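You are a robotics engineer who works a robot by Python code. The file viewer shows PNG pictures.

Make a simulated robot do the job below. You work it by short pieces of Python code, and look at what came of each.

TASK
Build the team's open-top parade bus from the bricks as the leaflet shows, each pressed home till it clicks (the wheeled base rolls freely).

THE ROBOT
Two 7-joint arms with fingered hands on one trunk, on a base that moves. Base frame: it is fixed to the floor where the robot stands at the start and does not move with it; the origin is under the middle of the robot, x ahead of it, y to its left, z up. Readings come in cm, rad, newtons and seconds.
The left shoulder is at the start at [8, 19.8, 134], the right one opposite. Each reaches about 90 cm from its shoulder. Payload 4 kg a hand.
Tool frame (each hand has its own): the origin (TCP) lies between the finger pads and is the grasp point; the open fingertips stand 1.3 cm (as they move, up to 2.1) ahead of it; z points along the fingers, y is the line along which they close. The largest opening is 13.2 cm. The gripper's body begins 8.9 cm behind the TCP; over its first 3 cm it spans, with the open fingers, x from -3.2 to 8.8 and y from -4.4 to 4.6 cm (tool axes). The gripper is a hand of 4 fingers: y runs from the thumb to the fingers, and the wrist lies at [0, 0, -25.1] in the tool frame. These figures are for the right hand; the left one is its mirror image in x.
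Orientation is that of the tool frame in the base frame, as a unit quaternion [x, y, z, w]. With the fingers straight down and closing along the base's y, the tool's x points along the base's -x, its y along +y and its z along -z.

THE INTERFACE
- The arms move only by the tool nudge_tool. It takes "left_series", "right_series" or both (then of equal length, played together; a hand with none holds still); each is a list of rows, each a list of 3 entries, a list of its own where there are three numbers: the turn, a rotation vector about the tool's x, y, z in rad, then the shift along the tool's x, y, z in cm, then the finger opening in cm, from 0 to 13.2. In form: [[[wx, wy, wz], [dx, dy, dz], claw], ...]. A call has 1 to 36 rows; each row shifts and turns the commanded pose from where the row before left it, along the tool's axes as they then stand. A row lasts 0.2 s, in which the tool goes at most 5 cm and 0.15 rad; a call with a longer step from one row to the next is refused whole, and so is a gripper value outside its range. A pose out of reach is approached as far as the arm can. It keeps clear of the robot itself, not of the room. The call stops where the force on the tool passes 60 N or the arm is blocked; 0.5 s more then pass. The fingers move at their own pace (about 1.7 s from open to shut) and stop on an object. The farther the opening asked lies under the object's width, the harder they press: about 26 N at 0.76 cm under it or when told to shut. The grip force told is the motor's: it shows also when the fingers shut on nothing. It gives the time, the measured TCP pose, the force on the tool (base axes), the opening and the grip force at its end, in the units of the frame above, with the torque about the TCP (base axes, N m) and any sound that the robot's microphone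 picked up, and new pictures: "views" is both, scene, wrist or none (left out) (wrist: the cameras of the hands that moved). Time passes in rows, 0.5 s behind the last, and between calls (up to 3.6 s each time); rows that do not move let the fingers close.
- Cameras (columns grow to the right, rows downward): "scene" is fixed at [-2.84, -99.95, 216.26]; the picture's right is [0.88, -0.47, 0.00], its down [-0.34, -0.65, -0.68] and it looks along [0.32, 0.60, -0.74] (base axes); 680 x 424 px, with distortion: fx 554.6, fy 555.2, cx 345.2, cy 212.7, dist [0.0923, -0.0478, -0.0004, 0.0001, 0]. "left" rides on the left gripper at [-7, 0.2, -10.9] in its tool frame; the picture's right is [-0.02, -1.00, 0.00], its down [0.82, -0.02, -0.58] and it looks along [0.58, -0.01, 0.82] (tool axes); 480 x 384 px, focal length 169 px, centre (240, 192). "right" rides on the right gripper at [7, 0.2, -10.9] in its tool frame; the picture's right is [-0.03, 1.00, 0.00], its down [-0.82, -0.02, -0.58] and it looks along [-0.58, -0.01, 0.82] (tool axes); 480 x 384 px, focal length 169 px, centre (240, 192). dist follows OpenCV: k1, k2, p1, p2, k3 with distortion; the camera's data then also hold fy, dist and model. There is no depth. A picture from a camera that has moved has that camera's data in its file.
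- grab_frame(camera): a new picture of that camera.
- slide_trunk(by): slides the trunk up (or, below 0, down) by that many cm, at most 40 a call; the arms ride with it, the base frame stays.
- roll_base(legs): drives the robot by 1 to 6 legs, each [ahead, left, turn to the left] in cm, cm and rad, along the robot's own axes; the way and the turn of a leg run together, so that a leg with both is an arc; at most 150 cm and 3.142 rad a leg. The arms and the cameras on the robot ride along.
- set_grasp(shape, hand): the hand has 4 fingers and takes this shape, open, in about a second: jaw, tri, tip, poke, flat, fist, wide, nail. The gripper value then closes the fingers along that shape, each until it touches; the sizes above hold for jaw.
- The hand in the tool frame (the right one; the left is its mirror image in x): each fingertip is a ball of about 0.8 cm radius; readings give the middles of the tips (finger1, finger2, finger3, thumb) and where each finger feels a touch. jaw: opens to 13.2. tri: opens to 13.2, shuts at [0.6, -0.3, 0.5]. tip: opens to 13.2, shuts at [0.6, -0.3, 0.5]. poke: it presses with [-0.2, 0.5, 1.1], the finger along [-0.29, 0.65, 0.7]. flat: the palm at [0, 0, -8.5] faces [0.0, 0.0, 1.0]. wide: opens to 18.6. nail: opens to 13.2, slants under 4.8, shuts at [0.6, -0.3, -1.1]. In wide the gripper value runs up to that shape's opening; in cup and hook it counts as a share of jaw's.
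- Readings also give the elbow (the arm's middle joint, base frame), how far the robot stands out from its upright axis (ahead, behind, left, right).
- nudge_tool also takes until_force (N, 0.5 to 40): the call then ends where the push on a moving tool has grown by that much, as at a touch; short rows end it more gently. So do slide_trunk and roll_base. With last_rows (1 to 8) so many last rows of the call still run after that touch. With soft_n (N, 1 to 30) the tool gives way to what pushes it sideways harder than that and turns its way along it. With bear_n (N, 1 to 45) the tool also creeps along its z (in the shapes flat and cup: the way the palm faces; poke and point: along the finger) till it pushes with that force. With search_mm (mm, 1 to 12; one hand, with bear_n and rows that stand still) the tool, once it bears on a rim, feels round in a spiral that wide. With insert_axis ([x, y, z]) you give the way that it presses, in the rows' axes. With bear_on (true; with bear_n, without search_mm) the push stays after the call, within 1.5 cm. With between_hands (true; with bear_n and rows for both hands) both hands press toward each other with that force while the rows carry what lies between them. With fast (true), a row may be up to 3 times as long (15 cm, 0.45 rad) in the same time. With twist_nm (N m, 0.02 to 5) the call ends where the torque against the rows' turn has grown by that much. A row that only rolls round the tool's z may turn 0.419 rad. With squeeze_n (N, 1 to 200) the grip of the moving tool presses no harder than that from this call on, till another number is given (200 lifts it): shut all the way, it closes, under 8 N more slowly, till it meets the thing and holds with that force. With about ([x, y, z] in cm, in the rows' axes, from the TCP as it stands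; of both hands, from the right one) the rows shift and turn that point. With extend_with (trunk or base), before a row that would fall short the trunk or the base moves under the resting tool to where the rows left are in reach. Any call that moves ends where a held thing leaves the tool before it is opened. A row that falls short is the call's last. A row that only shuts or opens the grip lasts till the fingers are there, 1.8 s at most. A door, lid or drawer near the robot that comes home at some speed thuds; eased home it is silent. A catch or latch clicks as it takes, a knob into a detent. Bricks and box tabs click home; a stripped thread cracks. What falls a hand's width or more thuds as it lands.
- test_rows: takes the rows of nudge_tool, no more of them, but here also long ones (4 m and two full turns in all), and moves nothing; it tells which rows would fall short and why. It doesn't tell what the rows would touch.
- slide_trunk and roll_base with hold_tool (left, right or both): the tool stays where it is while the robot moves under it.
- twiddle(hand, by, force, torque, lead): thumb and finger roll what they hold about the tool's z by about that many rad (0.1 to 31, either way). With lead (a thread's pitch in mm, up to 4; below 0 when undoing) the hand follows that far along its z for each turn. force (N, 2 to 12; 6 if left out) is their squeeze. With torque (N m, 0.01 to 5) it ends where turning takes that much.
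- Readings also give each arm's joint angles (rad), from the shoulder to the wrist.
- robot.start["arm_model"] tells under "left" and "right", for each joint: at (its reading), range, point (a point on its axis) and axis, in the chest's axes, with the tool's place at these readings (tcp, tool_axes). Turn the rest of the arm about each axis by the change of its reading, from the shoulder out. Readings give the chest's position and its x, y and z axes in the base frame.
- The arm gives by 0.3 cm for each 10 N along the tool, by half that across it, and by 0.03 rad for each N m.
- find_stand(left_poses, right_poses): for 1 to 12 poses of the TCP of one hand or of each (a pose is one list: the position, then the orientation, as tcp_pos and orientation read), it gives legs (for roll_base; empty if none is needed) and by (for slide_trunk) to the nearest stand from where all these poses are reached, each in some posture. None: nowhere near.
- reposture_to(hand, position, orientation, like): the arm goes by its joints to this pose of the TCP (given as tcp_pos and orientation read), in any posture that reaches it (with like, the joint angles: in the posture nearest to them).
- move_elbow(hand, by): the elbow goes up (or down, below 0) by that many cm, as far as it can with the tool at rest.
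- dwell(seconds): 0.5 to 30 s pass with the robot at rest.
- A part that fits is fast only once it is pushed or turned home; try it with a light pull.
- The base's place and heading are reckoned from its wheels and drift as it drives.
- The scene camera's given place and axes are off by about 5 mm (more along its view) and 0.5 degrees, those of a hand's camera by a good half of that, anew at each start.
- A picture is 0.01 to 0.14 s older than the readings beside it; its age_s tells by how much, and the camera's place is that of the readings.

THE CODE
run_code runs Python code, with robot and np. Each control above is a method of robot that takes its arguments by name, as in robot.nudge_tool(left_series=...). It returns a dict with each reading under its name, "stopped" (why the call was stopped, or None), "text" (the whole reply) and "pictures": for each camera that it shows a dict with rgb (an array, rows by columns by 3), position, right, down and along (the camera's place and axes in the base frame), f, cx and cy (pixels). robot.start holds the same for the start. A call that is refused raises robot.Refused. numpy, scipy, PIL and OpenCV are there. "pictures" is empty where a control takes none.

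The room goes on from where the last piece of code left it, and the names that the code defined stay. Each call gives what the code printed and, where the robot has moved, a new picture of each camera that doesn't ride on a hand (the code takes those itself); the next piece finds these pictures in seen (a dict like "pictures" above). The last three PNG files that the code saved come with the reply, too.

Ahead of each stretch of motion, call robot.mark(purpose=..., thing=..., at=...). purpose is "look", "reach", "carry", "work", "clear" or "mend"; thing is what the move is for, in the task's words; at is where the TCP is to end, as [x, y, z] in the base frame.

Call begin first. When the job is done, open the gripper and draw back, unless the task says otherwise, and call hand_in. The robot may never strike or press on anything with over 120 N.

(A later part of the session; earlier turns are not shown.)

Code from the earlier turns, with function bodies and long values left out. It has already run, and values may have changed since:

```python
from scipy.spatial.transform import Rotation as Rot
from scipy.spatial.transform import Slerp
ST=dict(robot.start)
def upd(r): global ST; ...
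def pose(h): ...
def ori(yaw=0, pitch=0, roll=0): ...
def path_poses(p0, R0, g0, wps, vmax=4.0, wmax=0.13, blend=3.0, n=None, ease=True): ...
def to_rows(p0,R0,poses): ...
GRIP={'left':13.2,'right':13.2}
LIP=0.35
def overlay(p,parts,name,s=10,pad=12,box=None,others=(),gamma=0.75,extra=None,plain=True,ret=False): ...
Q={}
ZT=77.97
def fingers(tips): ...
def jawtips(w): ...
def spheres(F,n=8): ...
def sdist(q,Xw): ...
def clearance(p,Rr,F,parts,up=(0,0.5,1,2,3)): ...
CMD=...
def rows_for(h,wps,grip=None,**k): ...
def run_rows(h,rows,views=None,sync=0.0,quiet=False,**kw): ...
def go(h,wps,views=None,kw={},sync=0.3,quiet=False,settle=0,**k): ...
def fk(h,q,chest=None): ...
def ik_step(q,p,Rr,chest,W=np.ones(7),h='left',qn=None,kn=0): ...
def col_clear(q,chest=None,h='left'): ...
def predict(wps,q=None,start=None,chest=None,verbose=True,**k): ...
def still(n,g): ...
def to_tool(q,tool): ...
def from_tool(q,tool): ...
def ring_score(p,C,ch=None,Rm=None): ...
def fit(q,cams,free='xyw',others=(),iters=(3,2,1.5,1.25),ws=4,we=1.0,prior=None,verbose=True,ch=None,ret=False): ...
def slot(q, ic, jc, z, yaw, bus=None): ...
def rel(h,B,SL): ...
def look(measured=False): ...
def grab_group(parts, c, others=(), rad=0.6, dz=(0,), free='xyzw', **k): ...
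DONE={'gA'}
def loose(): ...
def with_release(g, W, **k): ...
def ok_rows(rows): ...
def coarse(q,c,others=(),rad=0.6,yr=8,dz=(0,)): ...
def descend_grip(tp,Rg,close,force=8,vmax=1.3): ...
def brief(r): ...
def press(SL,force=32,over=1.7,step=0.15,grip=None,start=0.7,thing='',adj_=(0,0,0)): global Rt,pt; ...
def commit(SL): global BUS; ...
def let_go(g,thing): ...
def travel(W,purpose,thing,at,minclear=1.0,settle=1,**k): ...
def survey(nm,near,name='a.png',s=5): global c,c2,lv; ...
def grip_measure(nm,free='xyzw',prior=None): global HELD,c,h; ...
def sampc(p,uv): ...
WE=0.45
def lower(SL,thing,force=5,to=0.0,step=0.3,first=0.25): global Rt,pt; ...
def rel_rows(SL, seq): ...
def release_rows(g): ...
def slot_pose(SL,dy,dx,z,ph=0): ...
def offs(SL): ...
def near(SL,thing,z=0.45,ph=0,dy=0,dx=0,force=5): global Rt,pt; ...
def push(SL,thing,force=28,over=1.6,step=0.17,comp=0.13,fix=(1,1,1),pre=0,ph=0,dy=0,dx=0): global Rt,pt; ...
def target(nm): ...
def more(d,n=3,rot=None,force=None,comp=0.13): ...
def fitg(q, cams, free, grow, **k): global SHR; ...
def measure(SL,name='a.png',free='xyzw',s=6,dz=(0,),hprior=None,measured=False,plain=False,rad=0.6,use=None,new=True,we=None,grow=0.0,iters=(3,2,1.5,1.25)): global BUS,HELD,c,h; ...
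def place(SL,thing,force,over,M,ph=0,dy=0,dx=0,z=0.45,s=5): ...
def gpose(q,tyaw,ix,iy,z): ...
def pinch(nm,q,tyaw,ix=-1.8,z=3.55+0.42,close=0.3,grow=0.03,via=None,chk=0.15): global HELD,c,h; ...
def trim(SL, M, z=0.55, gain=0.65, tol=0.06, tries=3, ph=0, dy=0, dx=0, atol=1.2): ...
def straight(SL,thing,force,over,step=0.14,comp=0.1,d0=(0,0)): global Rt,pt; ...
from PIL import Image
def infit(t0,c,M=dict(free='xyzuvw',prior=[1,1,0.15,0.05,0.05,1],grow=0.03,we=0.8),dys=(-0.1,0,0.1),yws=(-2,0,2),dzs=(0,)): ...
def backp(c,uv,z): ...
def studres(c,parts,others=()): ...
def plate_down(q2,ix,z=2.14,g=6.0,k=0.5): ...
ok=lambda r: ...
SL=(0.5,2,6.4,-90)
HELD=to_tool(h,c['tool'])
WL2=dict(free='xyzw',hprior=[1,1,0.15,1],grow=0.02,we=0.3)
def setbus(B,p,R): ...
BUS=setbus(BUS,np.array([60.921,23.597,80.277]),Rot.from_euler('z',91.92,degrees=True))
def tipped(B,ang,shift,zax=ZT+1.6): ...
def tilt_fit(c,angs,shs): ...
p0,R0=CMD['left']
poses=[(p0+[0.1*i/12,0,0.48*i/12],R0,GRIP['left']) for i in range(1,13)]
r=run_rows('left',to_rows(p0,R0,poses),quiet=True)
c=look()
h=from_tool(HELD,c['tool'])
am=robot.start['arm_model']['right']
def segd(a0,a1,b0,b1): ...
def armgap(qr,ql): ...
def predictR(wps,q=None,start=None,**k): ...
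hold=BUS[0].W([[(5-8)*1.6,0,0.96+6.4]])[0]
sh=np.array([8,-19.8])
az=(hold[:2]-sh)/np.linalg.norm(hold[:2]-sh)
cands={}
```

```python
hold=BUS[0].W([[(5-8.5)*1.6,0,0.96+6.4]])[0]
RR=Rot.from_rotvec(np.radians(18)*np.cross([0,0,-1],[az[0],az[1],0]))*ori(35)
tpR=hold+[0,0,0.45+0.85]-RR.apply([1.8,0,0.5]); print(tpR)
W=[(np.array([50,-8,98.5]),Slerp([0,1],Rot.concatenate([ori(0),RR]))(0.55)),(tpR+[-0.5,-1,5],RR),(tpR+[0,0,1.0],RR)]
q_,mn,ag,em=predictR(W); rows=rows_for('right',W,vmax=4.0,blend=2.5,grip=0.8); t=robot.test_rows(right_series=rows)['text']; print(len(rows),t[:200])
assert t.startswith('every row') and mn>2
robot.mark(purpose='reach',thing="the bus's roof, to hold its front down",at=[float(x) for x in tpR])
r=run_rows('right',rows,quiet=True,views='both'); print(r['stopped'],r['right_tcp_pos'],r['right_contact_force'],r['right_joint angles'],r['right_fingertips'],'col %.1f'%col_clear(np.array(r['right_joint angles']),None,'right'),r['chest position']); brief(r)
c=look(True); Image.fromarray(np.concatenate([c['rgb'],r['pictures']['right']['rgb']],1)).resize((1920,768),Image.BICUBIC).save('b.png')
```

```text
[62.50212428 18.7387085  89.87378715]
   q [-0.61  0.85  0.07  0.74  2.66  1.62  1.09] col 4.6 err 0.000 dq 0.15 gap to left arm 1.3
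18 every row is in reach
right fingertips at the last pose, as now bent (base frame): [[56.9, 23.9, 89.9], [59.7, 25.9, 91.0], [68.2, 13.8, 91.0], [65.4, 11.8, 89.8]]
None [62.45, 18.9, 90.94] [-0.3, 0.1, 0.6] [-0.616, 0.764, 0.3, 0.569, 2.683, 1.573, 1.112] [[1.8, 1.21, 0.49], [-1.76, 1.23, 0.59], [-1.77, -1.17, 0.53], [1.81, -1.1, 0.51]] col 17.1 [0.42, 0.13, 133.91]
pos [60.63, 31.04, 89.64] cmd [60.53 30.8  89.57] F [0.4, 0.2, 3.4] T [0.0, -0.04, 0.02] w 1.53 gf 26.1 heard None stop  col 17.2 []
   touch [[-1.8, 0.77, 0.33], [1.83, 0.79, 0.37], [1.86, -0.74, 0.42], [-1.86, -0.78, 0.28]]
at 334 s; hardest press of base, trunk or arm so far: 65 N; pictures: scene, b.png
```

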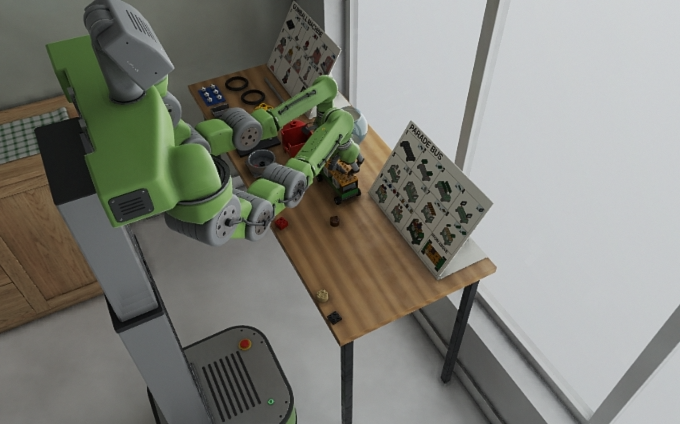

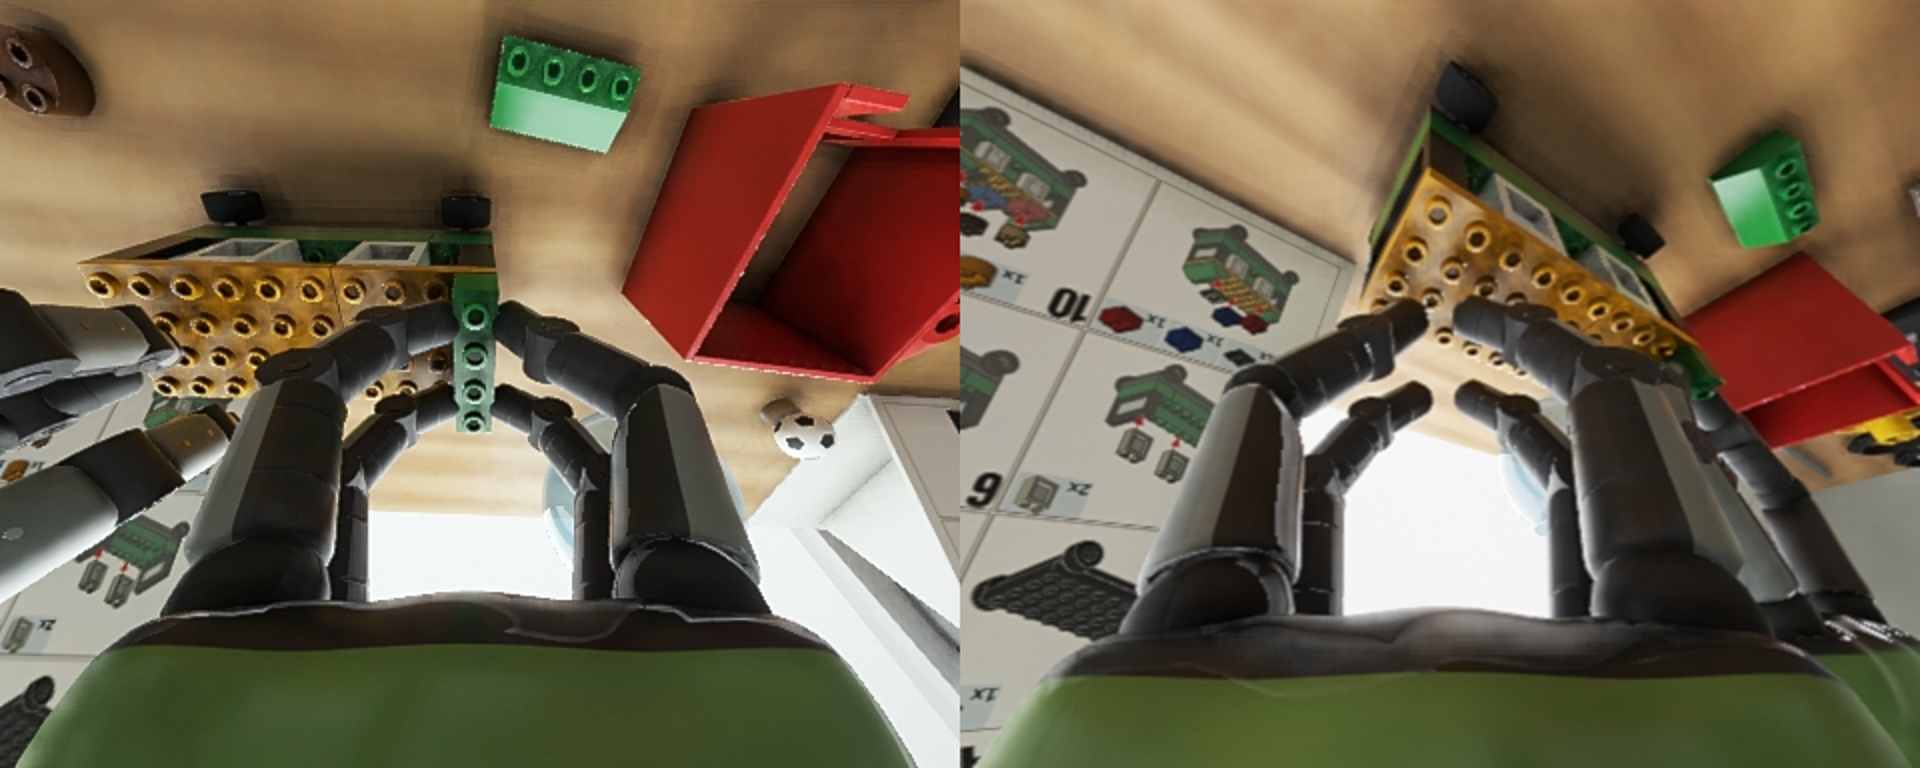

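```python
robot.mark(purpose='work',thing="the bus's roof, held down at the front",at=[float(x) for x in tpR])
p0,R0=CMD['right']
poses=[(p0+[0,0,-d],R0,0.8) for d in (0.35,0.65,0.9,1.1,1.25,1.4)]
r=run_rows('right',to_rows(p0,R0,poses),quiet=True,until_force=7); print(r['stopped'],r['right_tcp_pos'],r['right_contact_force'],r.get('right_touch')); brief(r)
measure(SL,'a.png',measured=True,**WL2)
```

```text
stopped in row 6 (right hand): the force on the tool changed by as much as was asked; the commanded pose now lies on the row's line, as far along as the tool got [62.48, 18.77, 90.09] [-0.1, 0.3, 3.5] [None, None, None, [2.24, -1.45, 1.54]]
pos [60.64, 30.89, 89.73] cmd [60.53 30.8  89.57] F [-1.2, -0.1, 0.0] T [-0.01, -0.06, 0.03] w 1.53 gf 26.5 heard None stop stopped in row 6 (right hand): the force on the tool changed by as muc col 17.3 []
   touch [[-1.81, 0.77, 0.4], [1.74, 0.81, 0.39], [1.81, -0.81, 0.44], [-1.8, -0.68, 0.31]]
l4 p [60.625 30.844 87.904] yaw 2.11 tilt [-0.17 -0.73] grow -0.002 e/rms/s/rms 84 0.13 4 0.1 sd [0.03 0.01 0.04 0.23]
   in hand [-0.02  0.04  1.83] moved [-0.01 -0.01  0.01]
BUS p [60.962 23.63  80.288] yaw 92.34 tilt [0. 0.] e/rms/s/rms 448 0.4 14 0.29 sd [0.01 0.02 0.03 0.08]
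off slot (base axes)  [-0.044  0.02   0.257] rot [ 0.73 -0.17 -0.22]
at 336 s; hardest press of base, trunk or arm so far: 65 N; pictures: scene, a.png
```

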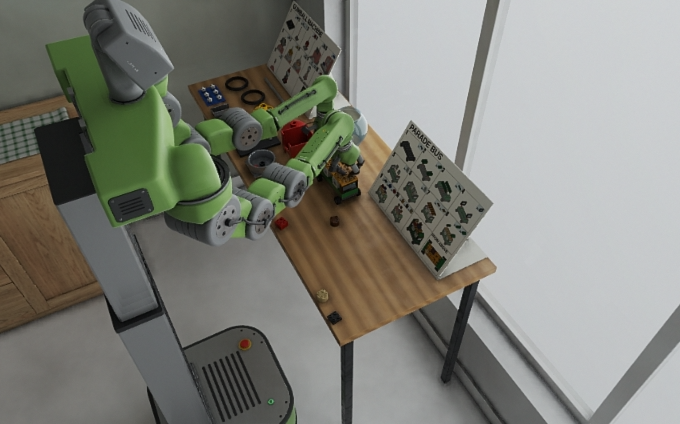

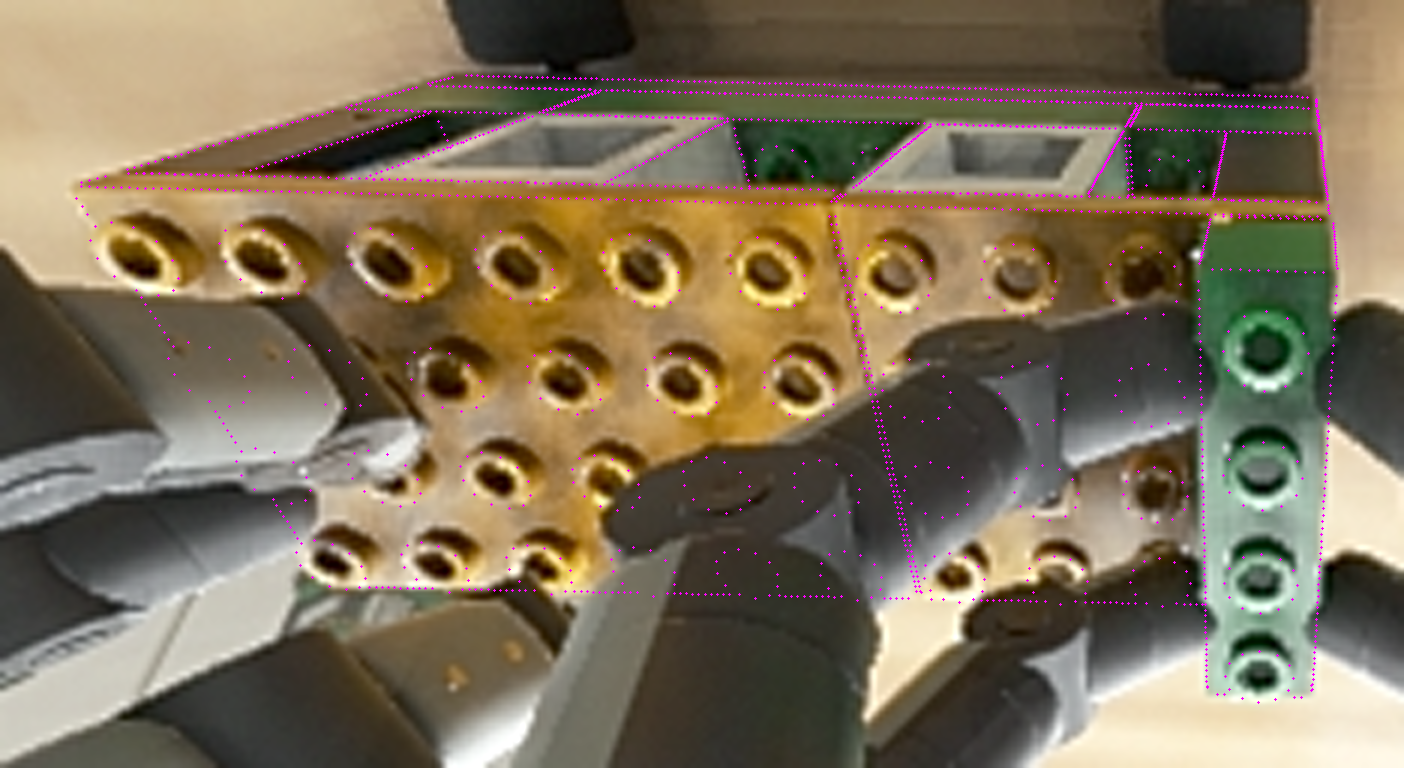

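```python
def both(dl,dr,n,gl=None,gr=None,**kw):
    a={}
    for hnd,d,g in (('left',dl,gl),('right',dr,gr)):
        p0,R0=CMD[hnd]; a[hnd+'_series']=to_rows(p0,R0,[(p0+np.array(d)*i/n,R0,GRIP[hnd] if g is None else g) for i in range(1,n+1)])
    r=upd(robot.nudge_tool(**a,**kw))
    for hnd,d in (('left',dl),('right',dr)):
        CMD[hnd]=(pose(hnd)[0] if r['stopped'] else CMD[hnd][0]+np.array(d),CMD[hnd][1]); GRIP[hnd]=a[hnd+'_series'][-1][2]
    brief(r); print('   right',r['right_tcp_pos'],r['right_contact_force'],r.get('right_touch')); return r
robot.mark(purpose='work',thing='green 1x4 brick',at=[60.6,30.8,89.3])
r=both([-0.27,-0.03,-1.35],[-0.27,-0.03,-0.65],9,until_force=25)
measure(SL,'a.png',measured=True,**WL2)
```

```text
pos [60.74, 30.89, 89.46] cmd [60.26 30.77 88.22] F [0.8, 0.9, 16.2] T [0.04, 0.13, 0.05] w 1.55 gf 25.6 heard click stop  col 17.3 []
   touch [[-1.8, 0.79, 0.28], [1.81, 0.79, 0.38], [1.9, -0.83, 0.43], [-1.87, -0.6, 0.25]]
   right [62.43, 18.72, 90.11] [2.0, -1.1, 9.6] [None, None, None, [2.33, -1.4, 1.35]]
l4 p [60.868 30.855 87.537] yaw 2.20 tilt [-0.4  -0.91] grow 0.004 e/rms/s/rms 83 0.11 4 0.09 sd [0.03 0.01 0.06 0.18]
   in hand [0.11 0.04 1.92] moved [ 0.14 -0.    0.1 ]
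BUS p [61.031 23.635 80.326] yaw 92.25 tilt [0. 0.] e/rms/s/rms 465 0.45 14 0.36 sd [0.01 0.01 0.02 0.06]
off slot (base axes)  [ 0.12   0.026 -0.149] rot [ 0.91 -0.4  -0.05]
at 338 s; hardest press of base, trunk or arm so far: 65 N; pictures: scene, a.png
```

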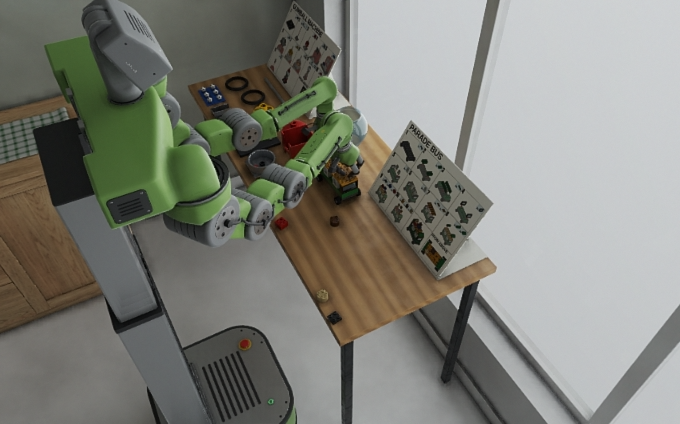

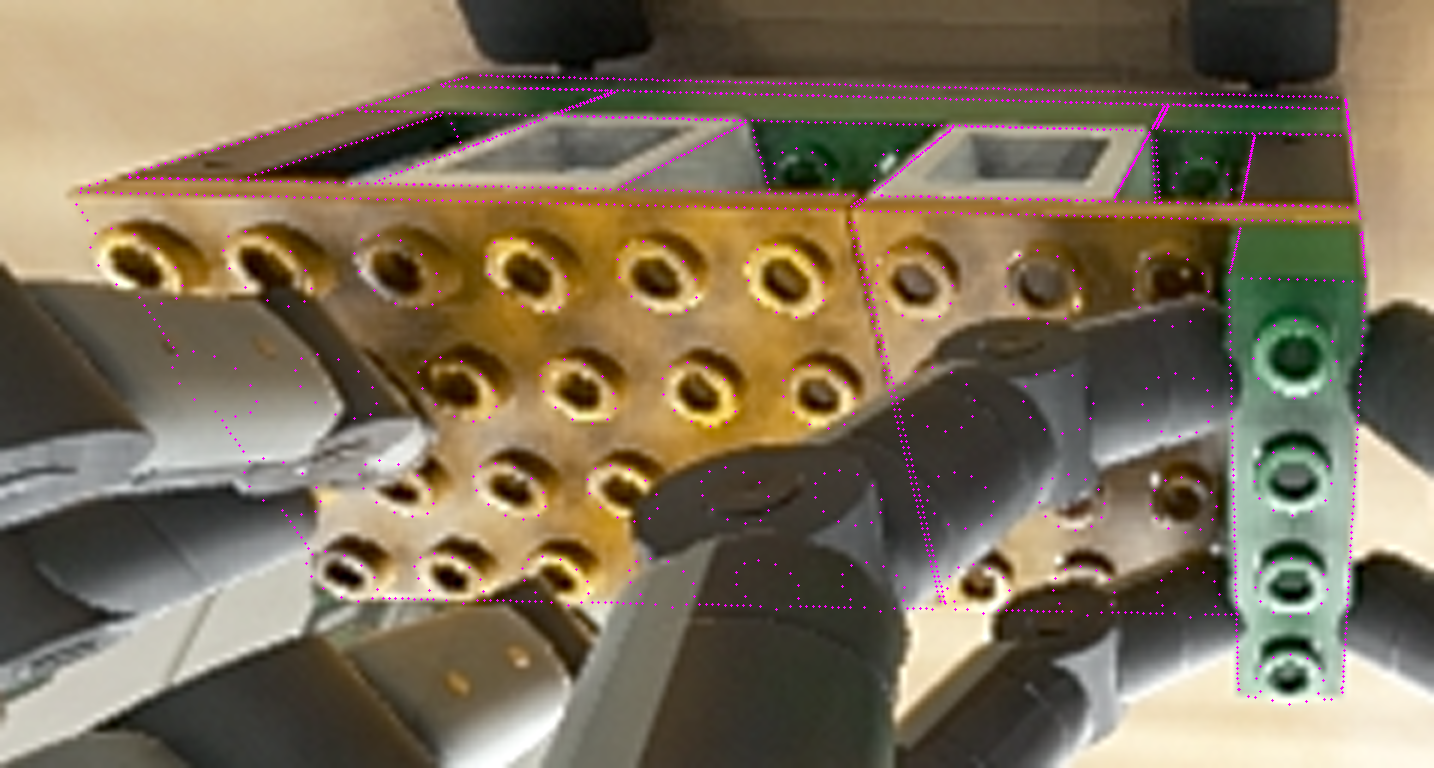

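```python
commit(SL)
robot.mark(purpose='clear',thing='green 1x4 brick',at=[60.6,30.8,89.4])
r=both([0.33,0.03,1.15],[0.27,0.03,0.95],3)
r=run_rows('left',still(1,2.5),quiet=True); brief(r)
c=look(True); BUS=grab_group(BUS,c,we=WE); studres(c,BUS[-1:])
Image.fromarray(c['rgb']).resize((1440,1152),Image.BICUBIC).save('b.png')
qs=fit(coarse(Q['slope'],c,rad=0.5,yr=4),[c],'xyw'); overlay(c,[qs],'a.png',s=8)
```

```text
pos [60.75, 30.91, 89.46] cmd [60.59 30.8  89.37] F [-0.2, -0.8, 0.1] T [0.04, 0.05, 0.03] w 1.54 gf 26.0 heard None stop  col 17.3 []
   touch [[-1.81, 0.85, 0.3], [1.8, 0.77, 0.38], [1.74, -0.85, 0.38], [-1.95, -0.81, 0.37]]
   right [62.48, 18.73, 90.5] [-0.2, -0.3, 0.8] None
pos [60.78, 30.91, 89.46] cmd [60.59 30.8  89.37] F [-0.4, 0.1, 0.1] T [-0.04, 0.0, -0.03] w 2.42 gf 0.0 heard None stop  col 17.3 []
BUS p [61.025 23.636 80.242] yaw 92.06 tilt [0. 0.] e/rms/s/rms 560 0.35 19 0.15 sd [0.01 0.01 0.01 0.05]
   l4 i 0.5 j 0.5 dx,dy [ 0.008 -0.   ] w 0.99
   l4 i 0.5 j 1.5 dx,dy [0.019 0.008] w 0.94
   l4 i 0.5 j 2.5 dx,dy [0. 0.] w 0.99
   l4 i 0.5 j 3.5 dx,dy [-0.004 -0.019] w 1.00
slope p [51.49 34.35 77.97] yaw -96.67 tilt [0. 0.] grow 0.026 e/rms/s/rms 231 0.25 4 0.37 sd [0.   0.01 0.14]
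at 341 s; hardest press of base, trunk or arm so far: 65 N; pictures: scene, b.png, a.png
```

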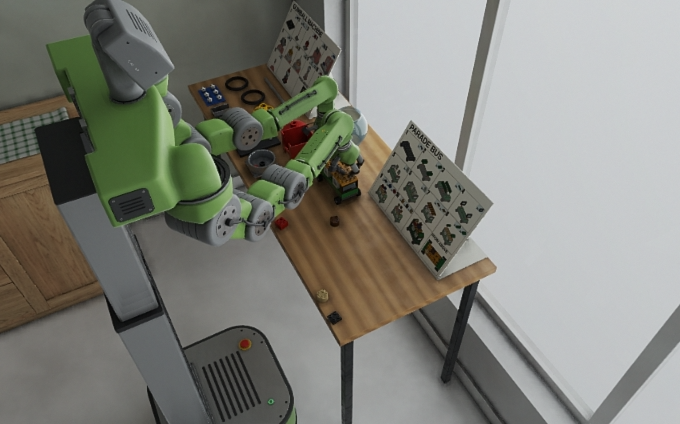

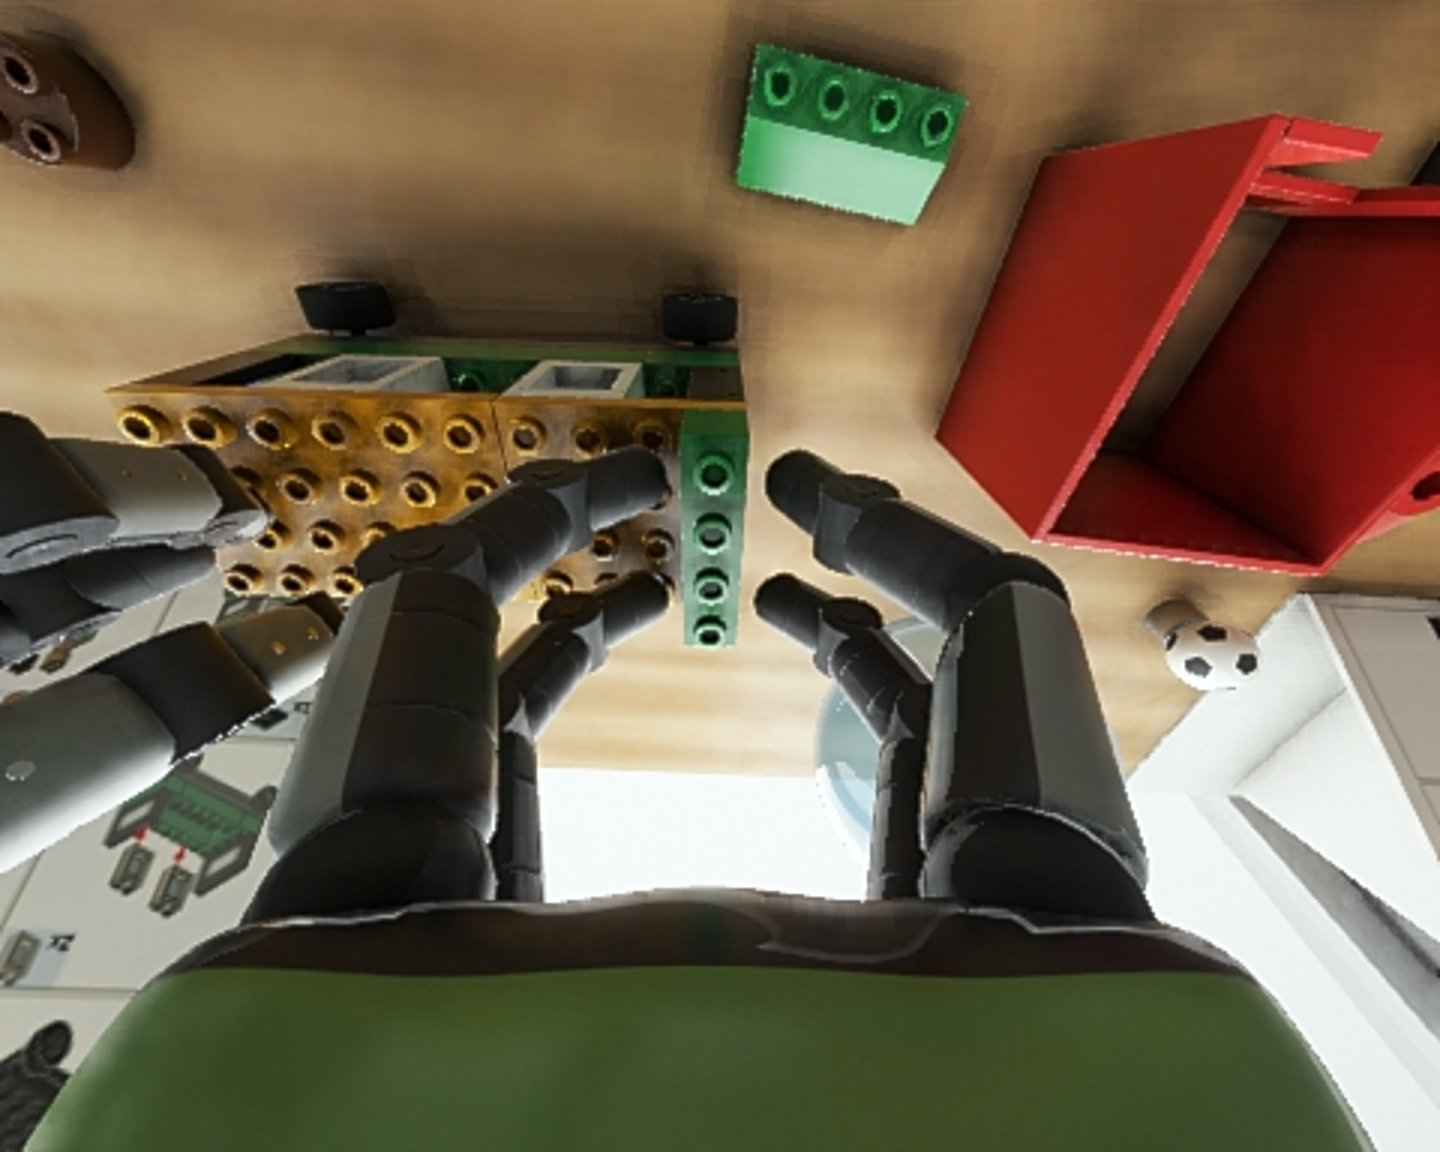

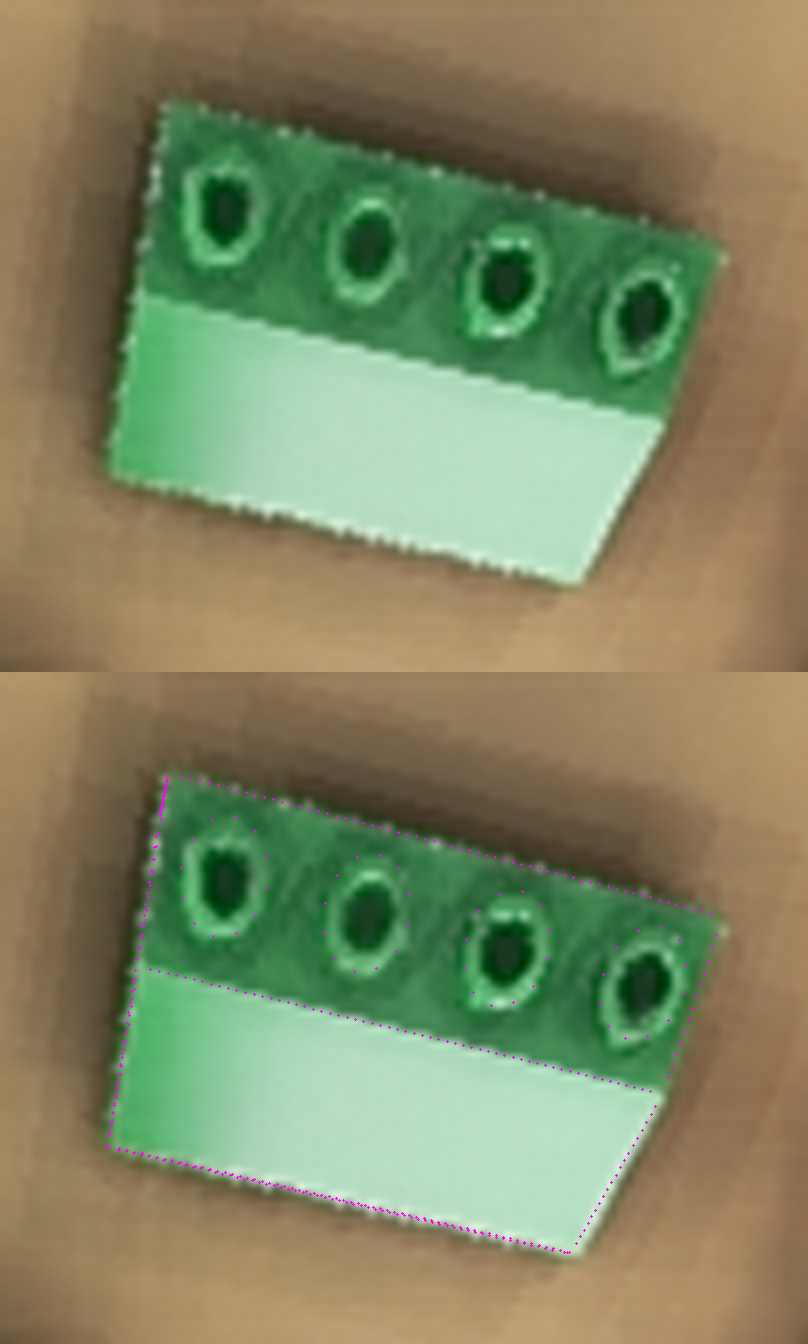

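```python
px=lambda u,v: np.array([u/3-0.5+1/6,v/3-0.5+1/6])
b1=backp(c,px(1043,158),ZT); b2=backp(c,px(936,437),ZT); print('bottom',b1.round(2),b2.round(2))
for z in (85,86,86.5,87,87.5): print(z,backp(c,px(1278,115),z).round(2),backp(c,px(1037,541),z).round(2))
Q['slope']=qs
ty=qs.yaw-90   # tool +x toward the sloping side
for iy_ in (0.5,):
    Rg=ori(ty); gp=qs.W([[0,-iy_,0]])[0]; tp=gp-Rg.apply([-1.8,0,0])+[0,0,1.75]; print(ty,tp,Rg.apply([1,0,0]).round(2),qs.R.apply([0,1,0]).round(2))
    for w in (7.2,7.6):
        C,rr=spheres(fingers(jawtips(w))); Cw=Rg.apply(C)+tp; n=np.cross(b2-b1,[0,0,1]); n/=np.linalg.norm(n); print(w,'gap to box wall',((Cw-b1)@n-rr).min().round(2),n.round(2))
# left arm at the black plate, right arm parked
qk,_=predict([(np.array([45,0,90]),ori(-230)),(np.array([34.8,-20.9,86]),ori(-261)),(np.array([34.8,-20.9,80.1]),ori(-261))])
for park in ([43.6,-37.4,99.9],[42,-45,100],[38,-50,100]):
    W=[(CMD['right'][0]+[-0.5,-1,4.5],RR),(np.array([51,-10,99]),Slerp([0,1],Rot.concatenate([ori(0),RR]))(0.5)),(np.array(park),ori(0))]
    qr,mn,ag,em=predictR(W); print(park,'gap with left at kp %.1f'%armgap(qr,qk))
```

```text
bottom [51.31 41.46 77.97] [61.16 40.82 77.97]
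85 [51.   43.05 85.  ] [62.3  42.37 85.  ]
86 [51.17 42.25 86.  ] [61.75 41.61 86.  ]
86.5 [51.26 41.85 86.5 ] [61.47 41.23 86.5 ]
87 [51.35 41.45 87.  ] [61.19 40.85 87.  ]
87.5 [51.44 41.05 87.5 ] [60.91 40.47 87.5 ]
-186.66837470273606 [52.78136246 34.19854512 79.72      ] [ 0.99 -0.12  0.  ] [ 0.99 -0.12  0.  ]
7.2 gap to box wall 1.0 [-0.06 -1.    0.  ]
7.6 gap to box wall 0.94 [-0.06 -1.    0.  ]
q [-0.99  0.17  0.75  0.61  0.59 -1.86 -1.4 ] min column clearance 6.1 err 0.000 max dq 0.12
   q [ 0.46 -0.39  1.58  0.82  2.01  2.68 -0.03] col 4.0 err 0.000 dq 0.14 gap to left arm 1.5
[43.6, -37.4, 99.9] gap with left at kp 4.4
   q [ 0.64 -0.25  1.53  0.71  2.05  2.63 -0.16] col 4.0 err 0.000 dq 0.14 gap to left arm 1.5
[42, -45, 100] gap with left at kp 7.4
   q [ 0.79 -0.24  1.54  0.68  2.08  2.6  -0.29] col 3.3 err 0.000 dq 0.14 gap to left arm 1.5
[38, -50, 100] gap with left at kp 9.6
at 341 s; hardest press of base, trunk or arm so far: 65 N; pictures: none, as the robot has not moved
```

```python
p0,R0=CMD['left']; hov=tp+[0,0,3.0]
WLf=[(p0+[0,0,2.6],R0),(np.array([53.0,33.6,91.8]),Rg),(hov+[0,0,2.5],Rg),(hov,Rg)]
WR=[(CMD['right'][0]+[-0.5,-1,4.5],RR),(np.array([51,-10,99]),Slerp([0,1],Rot.concatenate([ori(0),RR]))(0.5)),(np.array([42,-45,100]),ori(0))]
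rowsR=rows_for('right',WR,vmax=4.3,blend=2.5,grip=(13.2,5)); N=len(rowsR)
rowsL=rows_for('left',WLf,n=N,blend=2.2,grip=(7.3,4)); q_,mn=predict(WLf,n=N,blend=2.2)
t=robot.test_rows(left_series=rowsL,right_series=rowsR)['text']; print(N,t[:120])
# finger room along the left path
worst=9
for pp,Rr,_ in path_poses(p0,R0,5,WLf,n=N,blend=2.2)[4:]:
    C,rr=spheres(fingers(jawtips(7.3))); Cw=Rr.apply(C)+pp; lo=Cw[:,2]-rr<87.2
    g1=((Cw-b1)@n-rr)[lo].min() if lo.any() else 9; g2=min(clearance(pp,Rr,fingers(jawtips(7.3)),BUS,up=(0,)).values()); worst=min(worst,g1,g2)
print('worst gap',worst)
assert t.startswith('every row') and mn>1 and worst>0.6
robot.mark(purpose='reach',thing='green slope brick',at=[float(x) for x in tp])
r=upd(robot.nudge_tool(left_series=rowsL,right_series=rowsR))
CMD['left']=(hov,Rg); CMD['right']=(np.array([42,-45,100.]),ori(0)); GRIP['left']=7.3; GRIP['right']=13.2
brief(r); print(r['right_tcp_pos'],r['right_joint angles'])
c=look(); q2=fit(coarse(qs,c,rad=0.5,yr=4),[c],'xyzw',prior=[1,1,0.15,1]); print(to_tool(q2,c['tool']).p.round(2)); overlay(c,[q2],'a.png',s=6,pad=30)
```

```text
q [ 0.31  0.04  0.9   0.69  0.65 -1.99 -1.34] min column clearance 11.6 err 0.000 max dq 0.05
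19 every row is in reach
left fingertips at the last pose, as now bent (base frame): [[51.0, 32.5, 82.2], [54.5, 32.1, 82.3
worst gap 0.9803566135979409
pos [52.9, 34.33, 82.74] cmd [52.78 34.2  82.72] F [-0.5, 0.6, -0.3] T [-0.01, 0.04, 0.0] w 7.28 gf 0.1 heard None stop  col 12.6 []
[41.96, -44.98, 100.01] [0.644, -0.255, 1.503, 0.745, 2.039, 2.651, -0.185]
slope p [51.387 34.296 77.844] yaw -97.03 tilt [0. 0.] grow 0.035 e/rms/s/rms 193 0.25 4 0.08 sd [0.02 0.01 0.05 0.17]
[-1.4   0.07  4.88]
at 346 s; hardest press of base, trunk or arm so far: 65 N; pictures: scene, a.png
```

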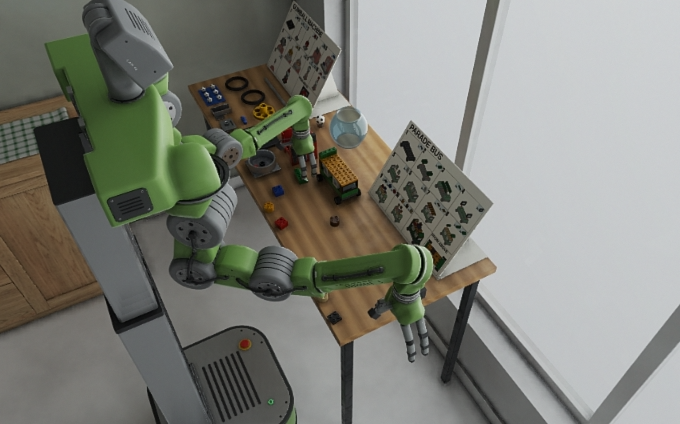

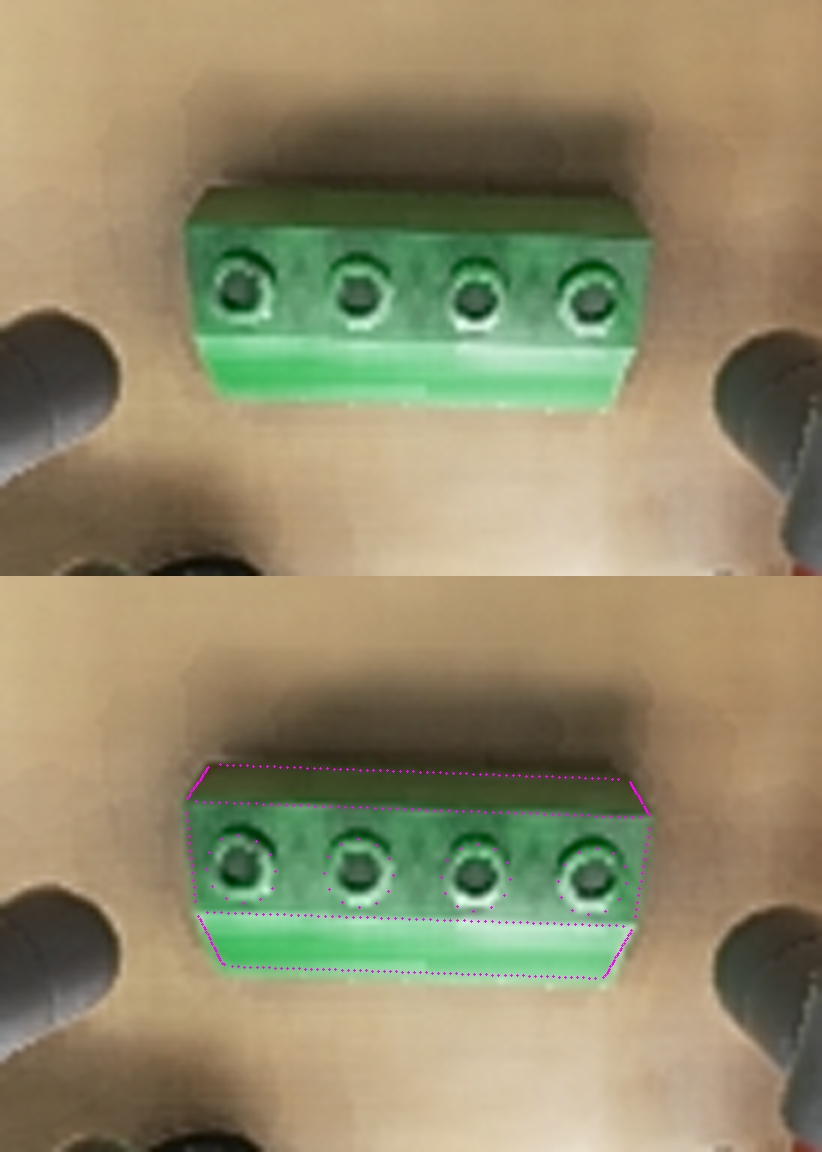

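```python
print(LIP)
for LIP in (0.48,0.56,0.64,0.72):
    f_=fit(q2,[c],'xyzw',prior=[1,1,0.15,1])
LIP=0.64; q2=fit(q2,[c],'xyzw',prior=[1,1,0.15,1])
Rg=ori(q2.yaw-90); tp=q2.W([[0,-0.3,0]])[0]-Rg.apply([-1.8,0.03,0])+[0,0,1.75]; p0=CMD['left'][0]
r=go('left',[(tp+[0,0,(p0[2]-tp[2])*0.55],Rg),(tp,Rg)],vmax=1.2,sync=0,kw=dict(until_force=5),quiet=True); brief(r)
c=look(); q3=fit(coarse(q2,c,rad=0.3,yr=2),[c],'xyzw',prior=[1,1,0.2,1]); t=to_tool(q3,c['tool']); print(t.p.round(2),r['left_fingertips'])
if not r['stopped'] and abs(t.p[1])<0.22 and 1.55<t.p[2]<1.95 and abs(t.p[0]+1.5)<0.25:
    r=run_rows('left',still(1,5.3),quiet=True); brief(r); print(r['left_fingertips'])
    c=look(); t.p[1]=0.04; t.p[2]-=0.05
    h=infit(t,c,M=dict(free='xyzuvw',prior=[1,1,0.1,0.03,0.03,1],grow=0.02,we=0.8)); HELD=to_tool(h,c['tool']); print(HELD.p.round(2)); DONE.add('slope')
    overlay(c,[h],'b.png',s=7,pad=25)
```

```text
0.35
slope p [51.393 34.297 77.832] yaw -97.04 tilt [0. 0.] grow 0.039 e/rms/s/rms 213 0.27 4 0.07 sd [0.02 0.01 0.04 0.16]
slope p [51.391 34.297 77.832] yaw -97.05 tilt [0. 0.] grow 0.035 e/rms/s/rms 210 0.23 4 0.07 sd [0.02 0.01 0.04 0.16]
slope p [51.384 34.297 77.837] yaw -97.04 tilt [0. 0.] grow 0.028 e/rms/s/rms 212 0.21 4 0.08 sd [0.02 0.01 0.04 0.18]
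slope p [51.371 34.297 77.848] yaw -97.07 tilt [0. 0.] grow 0.016 e/rms/s/rms 212 0.21 4 0.12 sd [0.02 0.01 0.05 0.2 ]
slope p [51.384 34.297 77.837] yaw -97.04 tilt [0. 0.] grow 0.028 e/rms/s/rms 212 0.21 4 0.08 sd [0.02 0.01 0.04 0.18]
pos [52.98, 34.36, 79.62] cmd [52.88 34.14 79.59] F [-0.6, 0.4, -0.6] T [0.02, 0.02, 0.04] w 7.28 gf 0.1 heard None stop  col 13.3 []
slope p [51.469 34.24  77.86 ] yaw -96.90 tilt [0. 0.] grow 0.030 e/rms/s/rms 188 0.22 4 0.13 sd [0.02 0.01 0.04 0.15]
[-1.41  0.08  1.73] [[-1.7, 4.4, 0.47], [1.77, 4.49, 0.56], [1.82, -4.39, 0.52], [-1.91, -4.57, 0.47]]
pos [52.98, 34.35, 79.63] cmd [52.88 34.14 79.59] F [0.1, -0.4, -0.2] T [0.01, -0.01, 0.0] w 4.85 gf 6.0 heard None stop  col 13.2 []
   touch [[-1.86, 3.16, 0.47], None, None, [-1.83, -3.21, 0.51]]
[[-1.83, 3.69, 0.46], [1.81, 1.1, 0.05], [1.74, -1.27, 0.13], [-1.9, -3.64, 0.48]]
slope p [51.459 34.269 77.918] yaw -96.89 tilt [0.02 0.74] grow 0.002 e/rms/s/rms 173 0.18 4 0.14 sd [0.02 0.02 0.04 0.38 0.35 0.25]
[-1.42  0.05  1.67]
at 349 s; hardest press of base, trunk or arm so far: 65 N; pictures: scene, b.png
```

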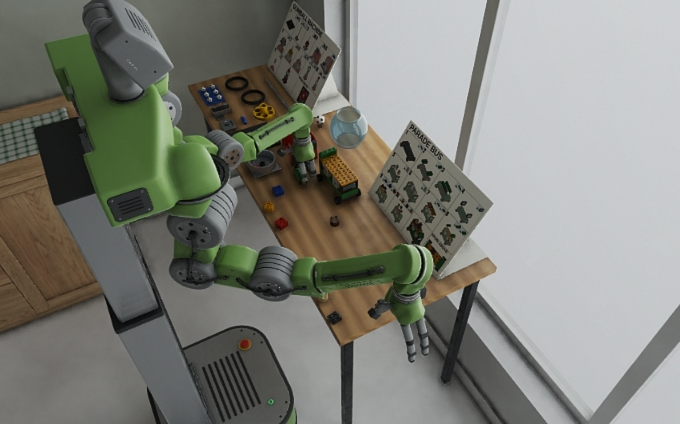

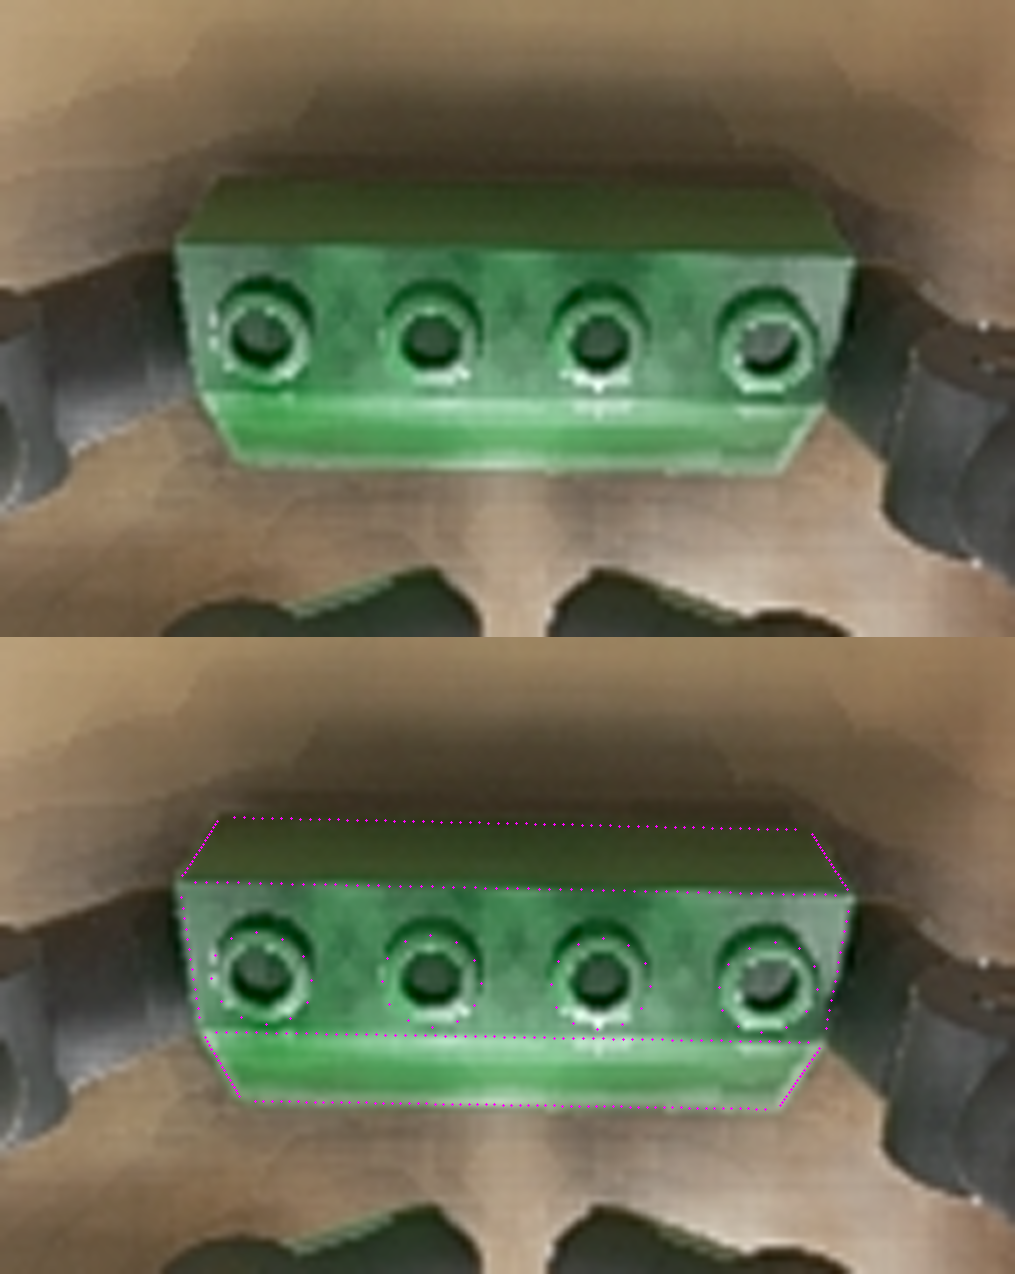

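```python
r=run_rows('left',still(1,0),quiet=True); brief(r); print(r['left_fingertips'])
c=look(); h=infit(HELD,c,M=dict(free='xyzuvw',prior=[1,1,0.1,0.03,0.03,1],grow=0.02,we=0.8)); HELD=to_tool(h,c['tool']); print(HELD.p.round(2))
SL=(9,2,6.4,90)
t=slot(HELD,*SL); print('slopes toward',t.R.apply([0,1,0]).round(2))
pt,Rt=slot_pose(SL,0,0,0); print(pt,(Rt*ori(-268).inv()).as_rotvec(degrees=True))
p0,R0=CMD['left']
W=[(p0+[-0.3,-0.5,7],R0),(np.array([52.5,27,92.5]),ori(-215)),(np.array([57.5,18,93.3]),ori(-255)),(pt+[0,0,3.2],Rt),(pt+[0,0,1.15],Rt)]
worst=9; tips=ST['left_fingertips']
for pp,Rr,_ in path_poses(p0,R0,5,W,vmax=3.2,blend=1.8)[:-2]:
    C,rr=spheres(fingers(tips)); Cw=Rr.apply(C)+pp; lo=Cw[:,2]-rr<87.2
    g1=((Cw-b1)@n-rr)[lo].min() if lo.any() else 9; g2=min(clearance(pp,Rr,fingers(tips),BUS,up=(0,)).values())
    hh=from_tool(HELD,(pp,Rr)); K=hh.W([[a,b,0] for a in(-3.2,0,3.2) for b in(-1.6,1.6)]); g3=min(sdist(b,K).min() for b in BUS); print(pp.round(1),round(g1,1),g2,round(g3,1))
```

```text
pos [52.98, 34.35, 79.63] cmd [52.88 34.14 79.59] F [0.9, 0.6, 0.4] T [0.01, -0.02, 0.02] w 4.48 gf 26.2 heard None stop  col 13.2 []
   touch [[-1.82, 3.29, 0.5], None, None, [-1.95, -3.17, 0.43]]
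[[-1.83, 3.69, 0.46], [1.78, 0.36, -0.25], [1.79, -0.67, -0.2], [-1.9, -3.5, 0.47]]
slope p [51.442 34.182 77.947] yaw -96.80 tilt [-0.03  0.07] grow 0.002 e/rms/s/rms 163 0.16 4 0.07 sd [0.02 0.02 0.03 0.44 0.36 0.26]
[-1.43  0.14  1.64]
slopes toward [ 0.04 -1.    0.  ]
[61.43634048 15.81520733 89.2421418 ] [ 0.03665924 -0.06580128 -0.17281998]
[52.8 34.1 80.7] 1.4 2.37 5.1
[52.7 33.9 83. ] 1.7 2.45 5.1
[52.6 33.5 86. ] 2.7 2.54 5.1
[52.6 32.2 87.9] 4.5 2.43 4.9
[52.5 30.5 89.4] 9 1.91 4.2
[52.5 28.8 90.9] 9 2.53 3.5
[52.7 27.  92.2] 9 3.84 3.2
[53.4 25.5 92.6] 9 3.49 3.4
[54.3 23.8 92.8] 9 3.33 3.4
[55.2 22.2 92.9] 9 3.73 3.3
[56.1 20.6 93.1] 9 3.75 3.4
[57.  19.  93.2] 9 3.9 3.5
[58.4 17.6 93.1] 9 3.78 3.4
[60.4 16.4 92.6] 9 3.31 2.9
at 350 s; hardest press of base, trunk or arm so far: 65 N; pictures: scene
```

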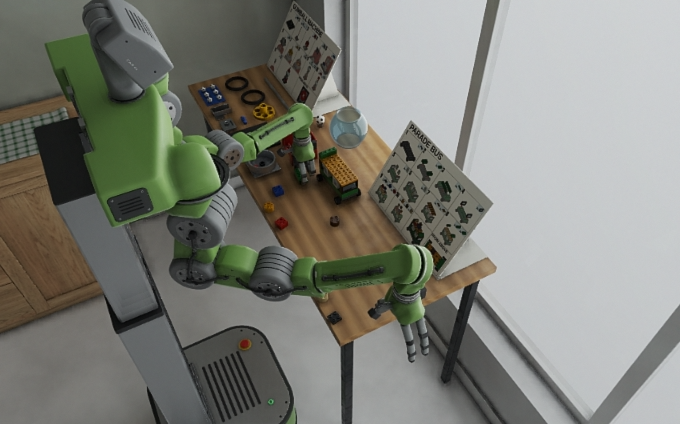

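```python
r=travel(W,'carry','green slope brick',pt,vmax=3.2,settle=0)
WS=dict(free='xyzuvw',hprior=[1,1,0.05,0.03,0.03,1],grow=0.02,we=0.7)
measure(SL,'a.png',**WS)
```

```text
q [-0.08  0.39  0.68  0.67  0.75 -2.16 -2.28] min column clearance 9.8 err 0.000 max dq 0.14
pos [61.47, 15.72, 90.56] cmd [61.45 15.79 90.44] F [-0.4, 1.4, 0.1] T [-0.01, 0.0, -0.02] w 4.47 gf 26.3 heard None stop  col 15.9 []
   touch [[-1.78, 3.27, 0.44], None, None, [-1.88, -3.12, 0.55]]
slope p [61.272 17.224 88.793] yaw -178.17 tilt [ 0.48 -0.01] grow -0.007 e/rms/s/rms 200 0.19 4 0.11 sd [0.02 0.02 0.03 0.28 0.42 0.25]
   in hand [-1.44  0.13  1.65] moved [-0.02 -0.    0.01]
BUS p [60.976 23.673 80.041] yaw 91.95 tilt [0. 0.] e/rms/s/rms 93 0.36 16 0.22 sd [0.01 0.   0.02 0.1 ]
off slot (base axes)  [ 0.078 -0.052  1.391] rot [ 0.01  0.48 -0.12]
at 354 s; hardest press of base, trunk or arm so far: 65 N; pictures: scene, a.png
```

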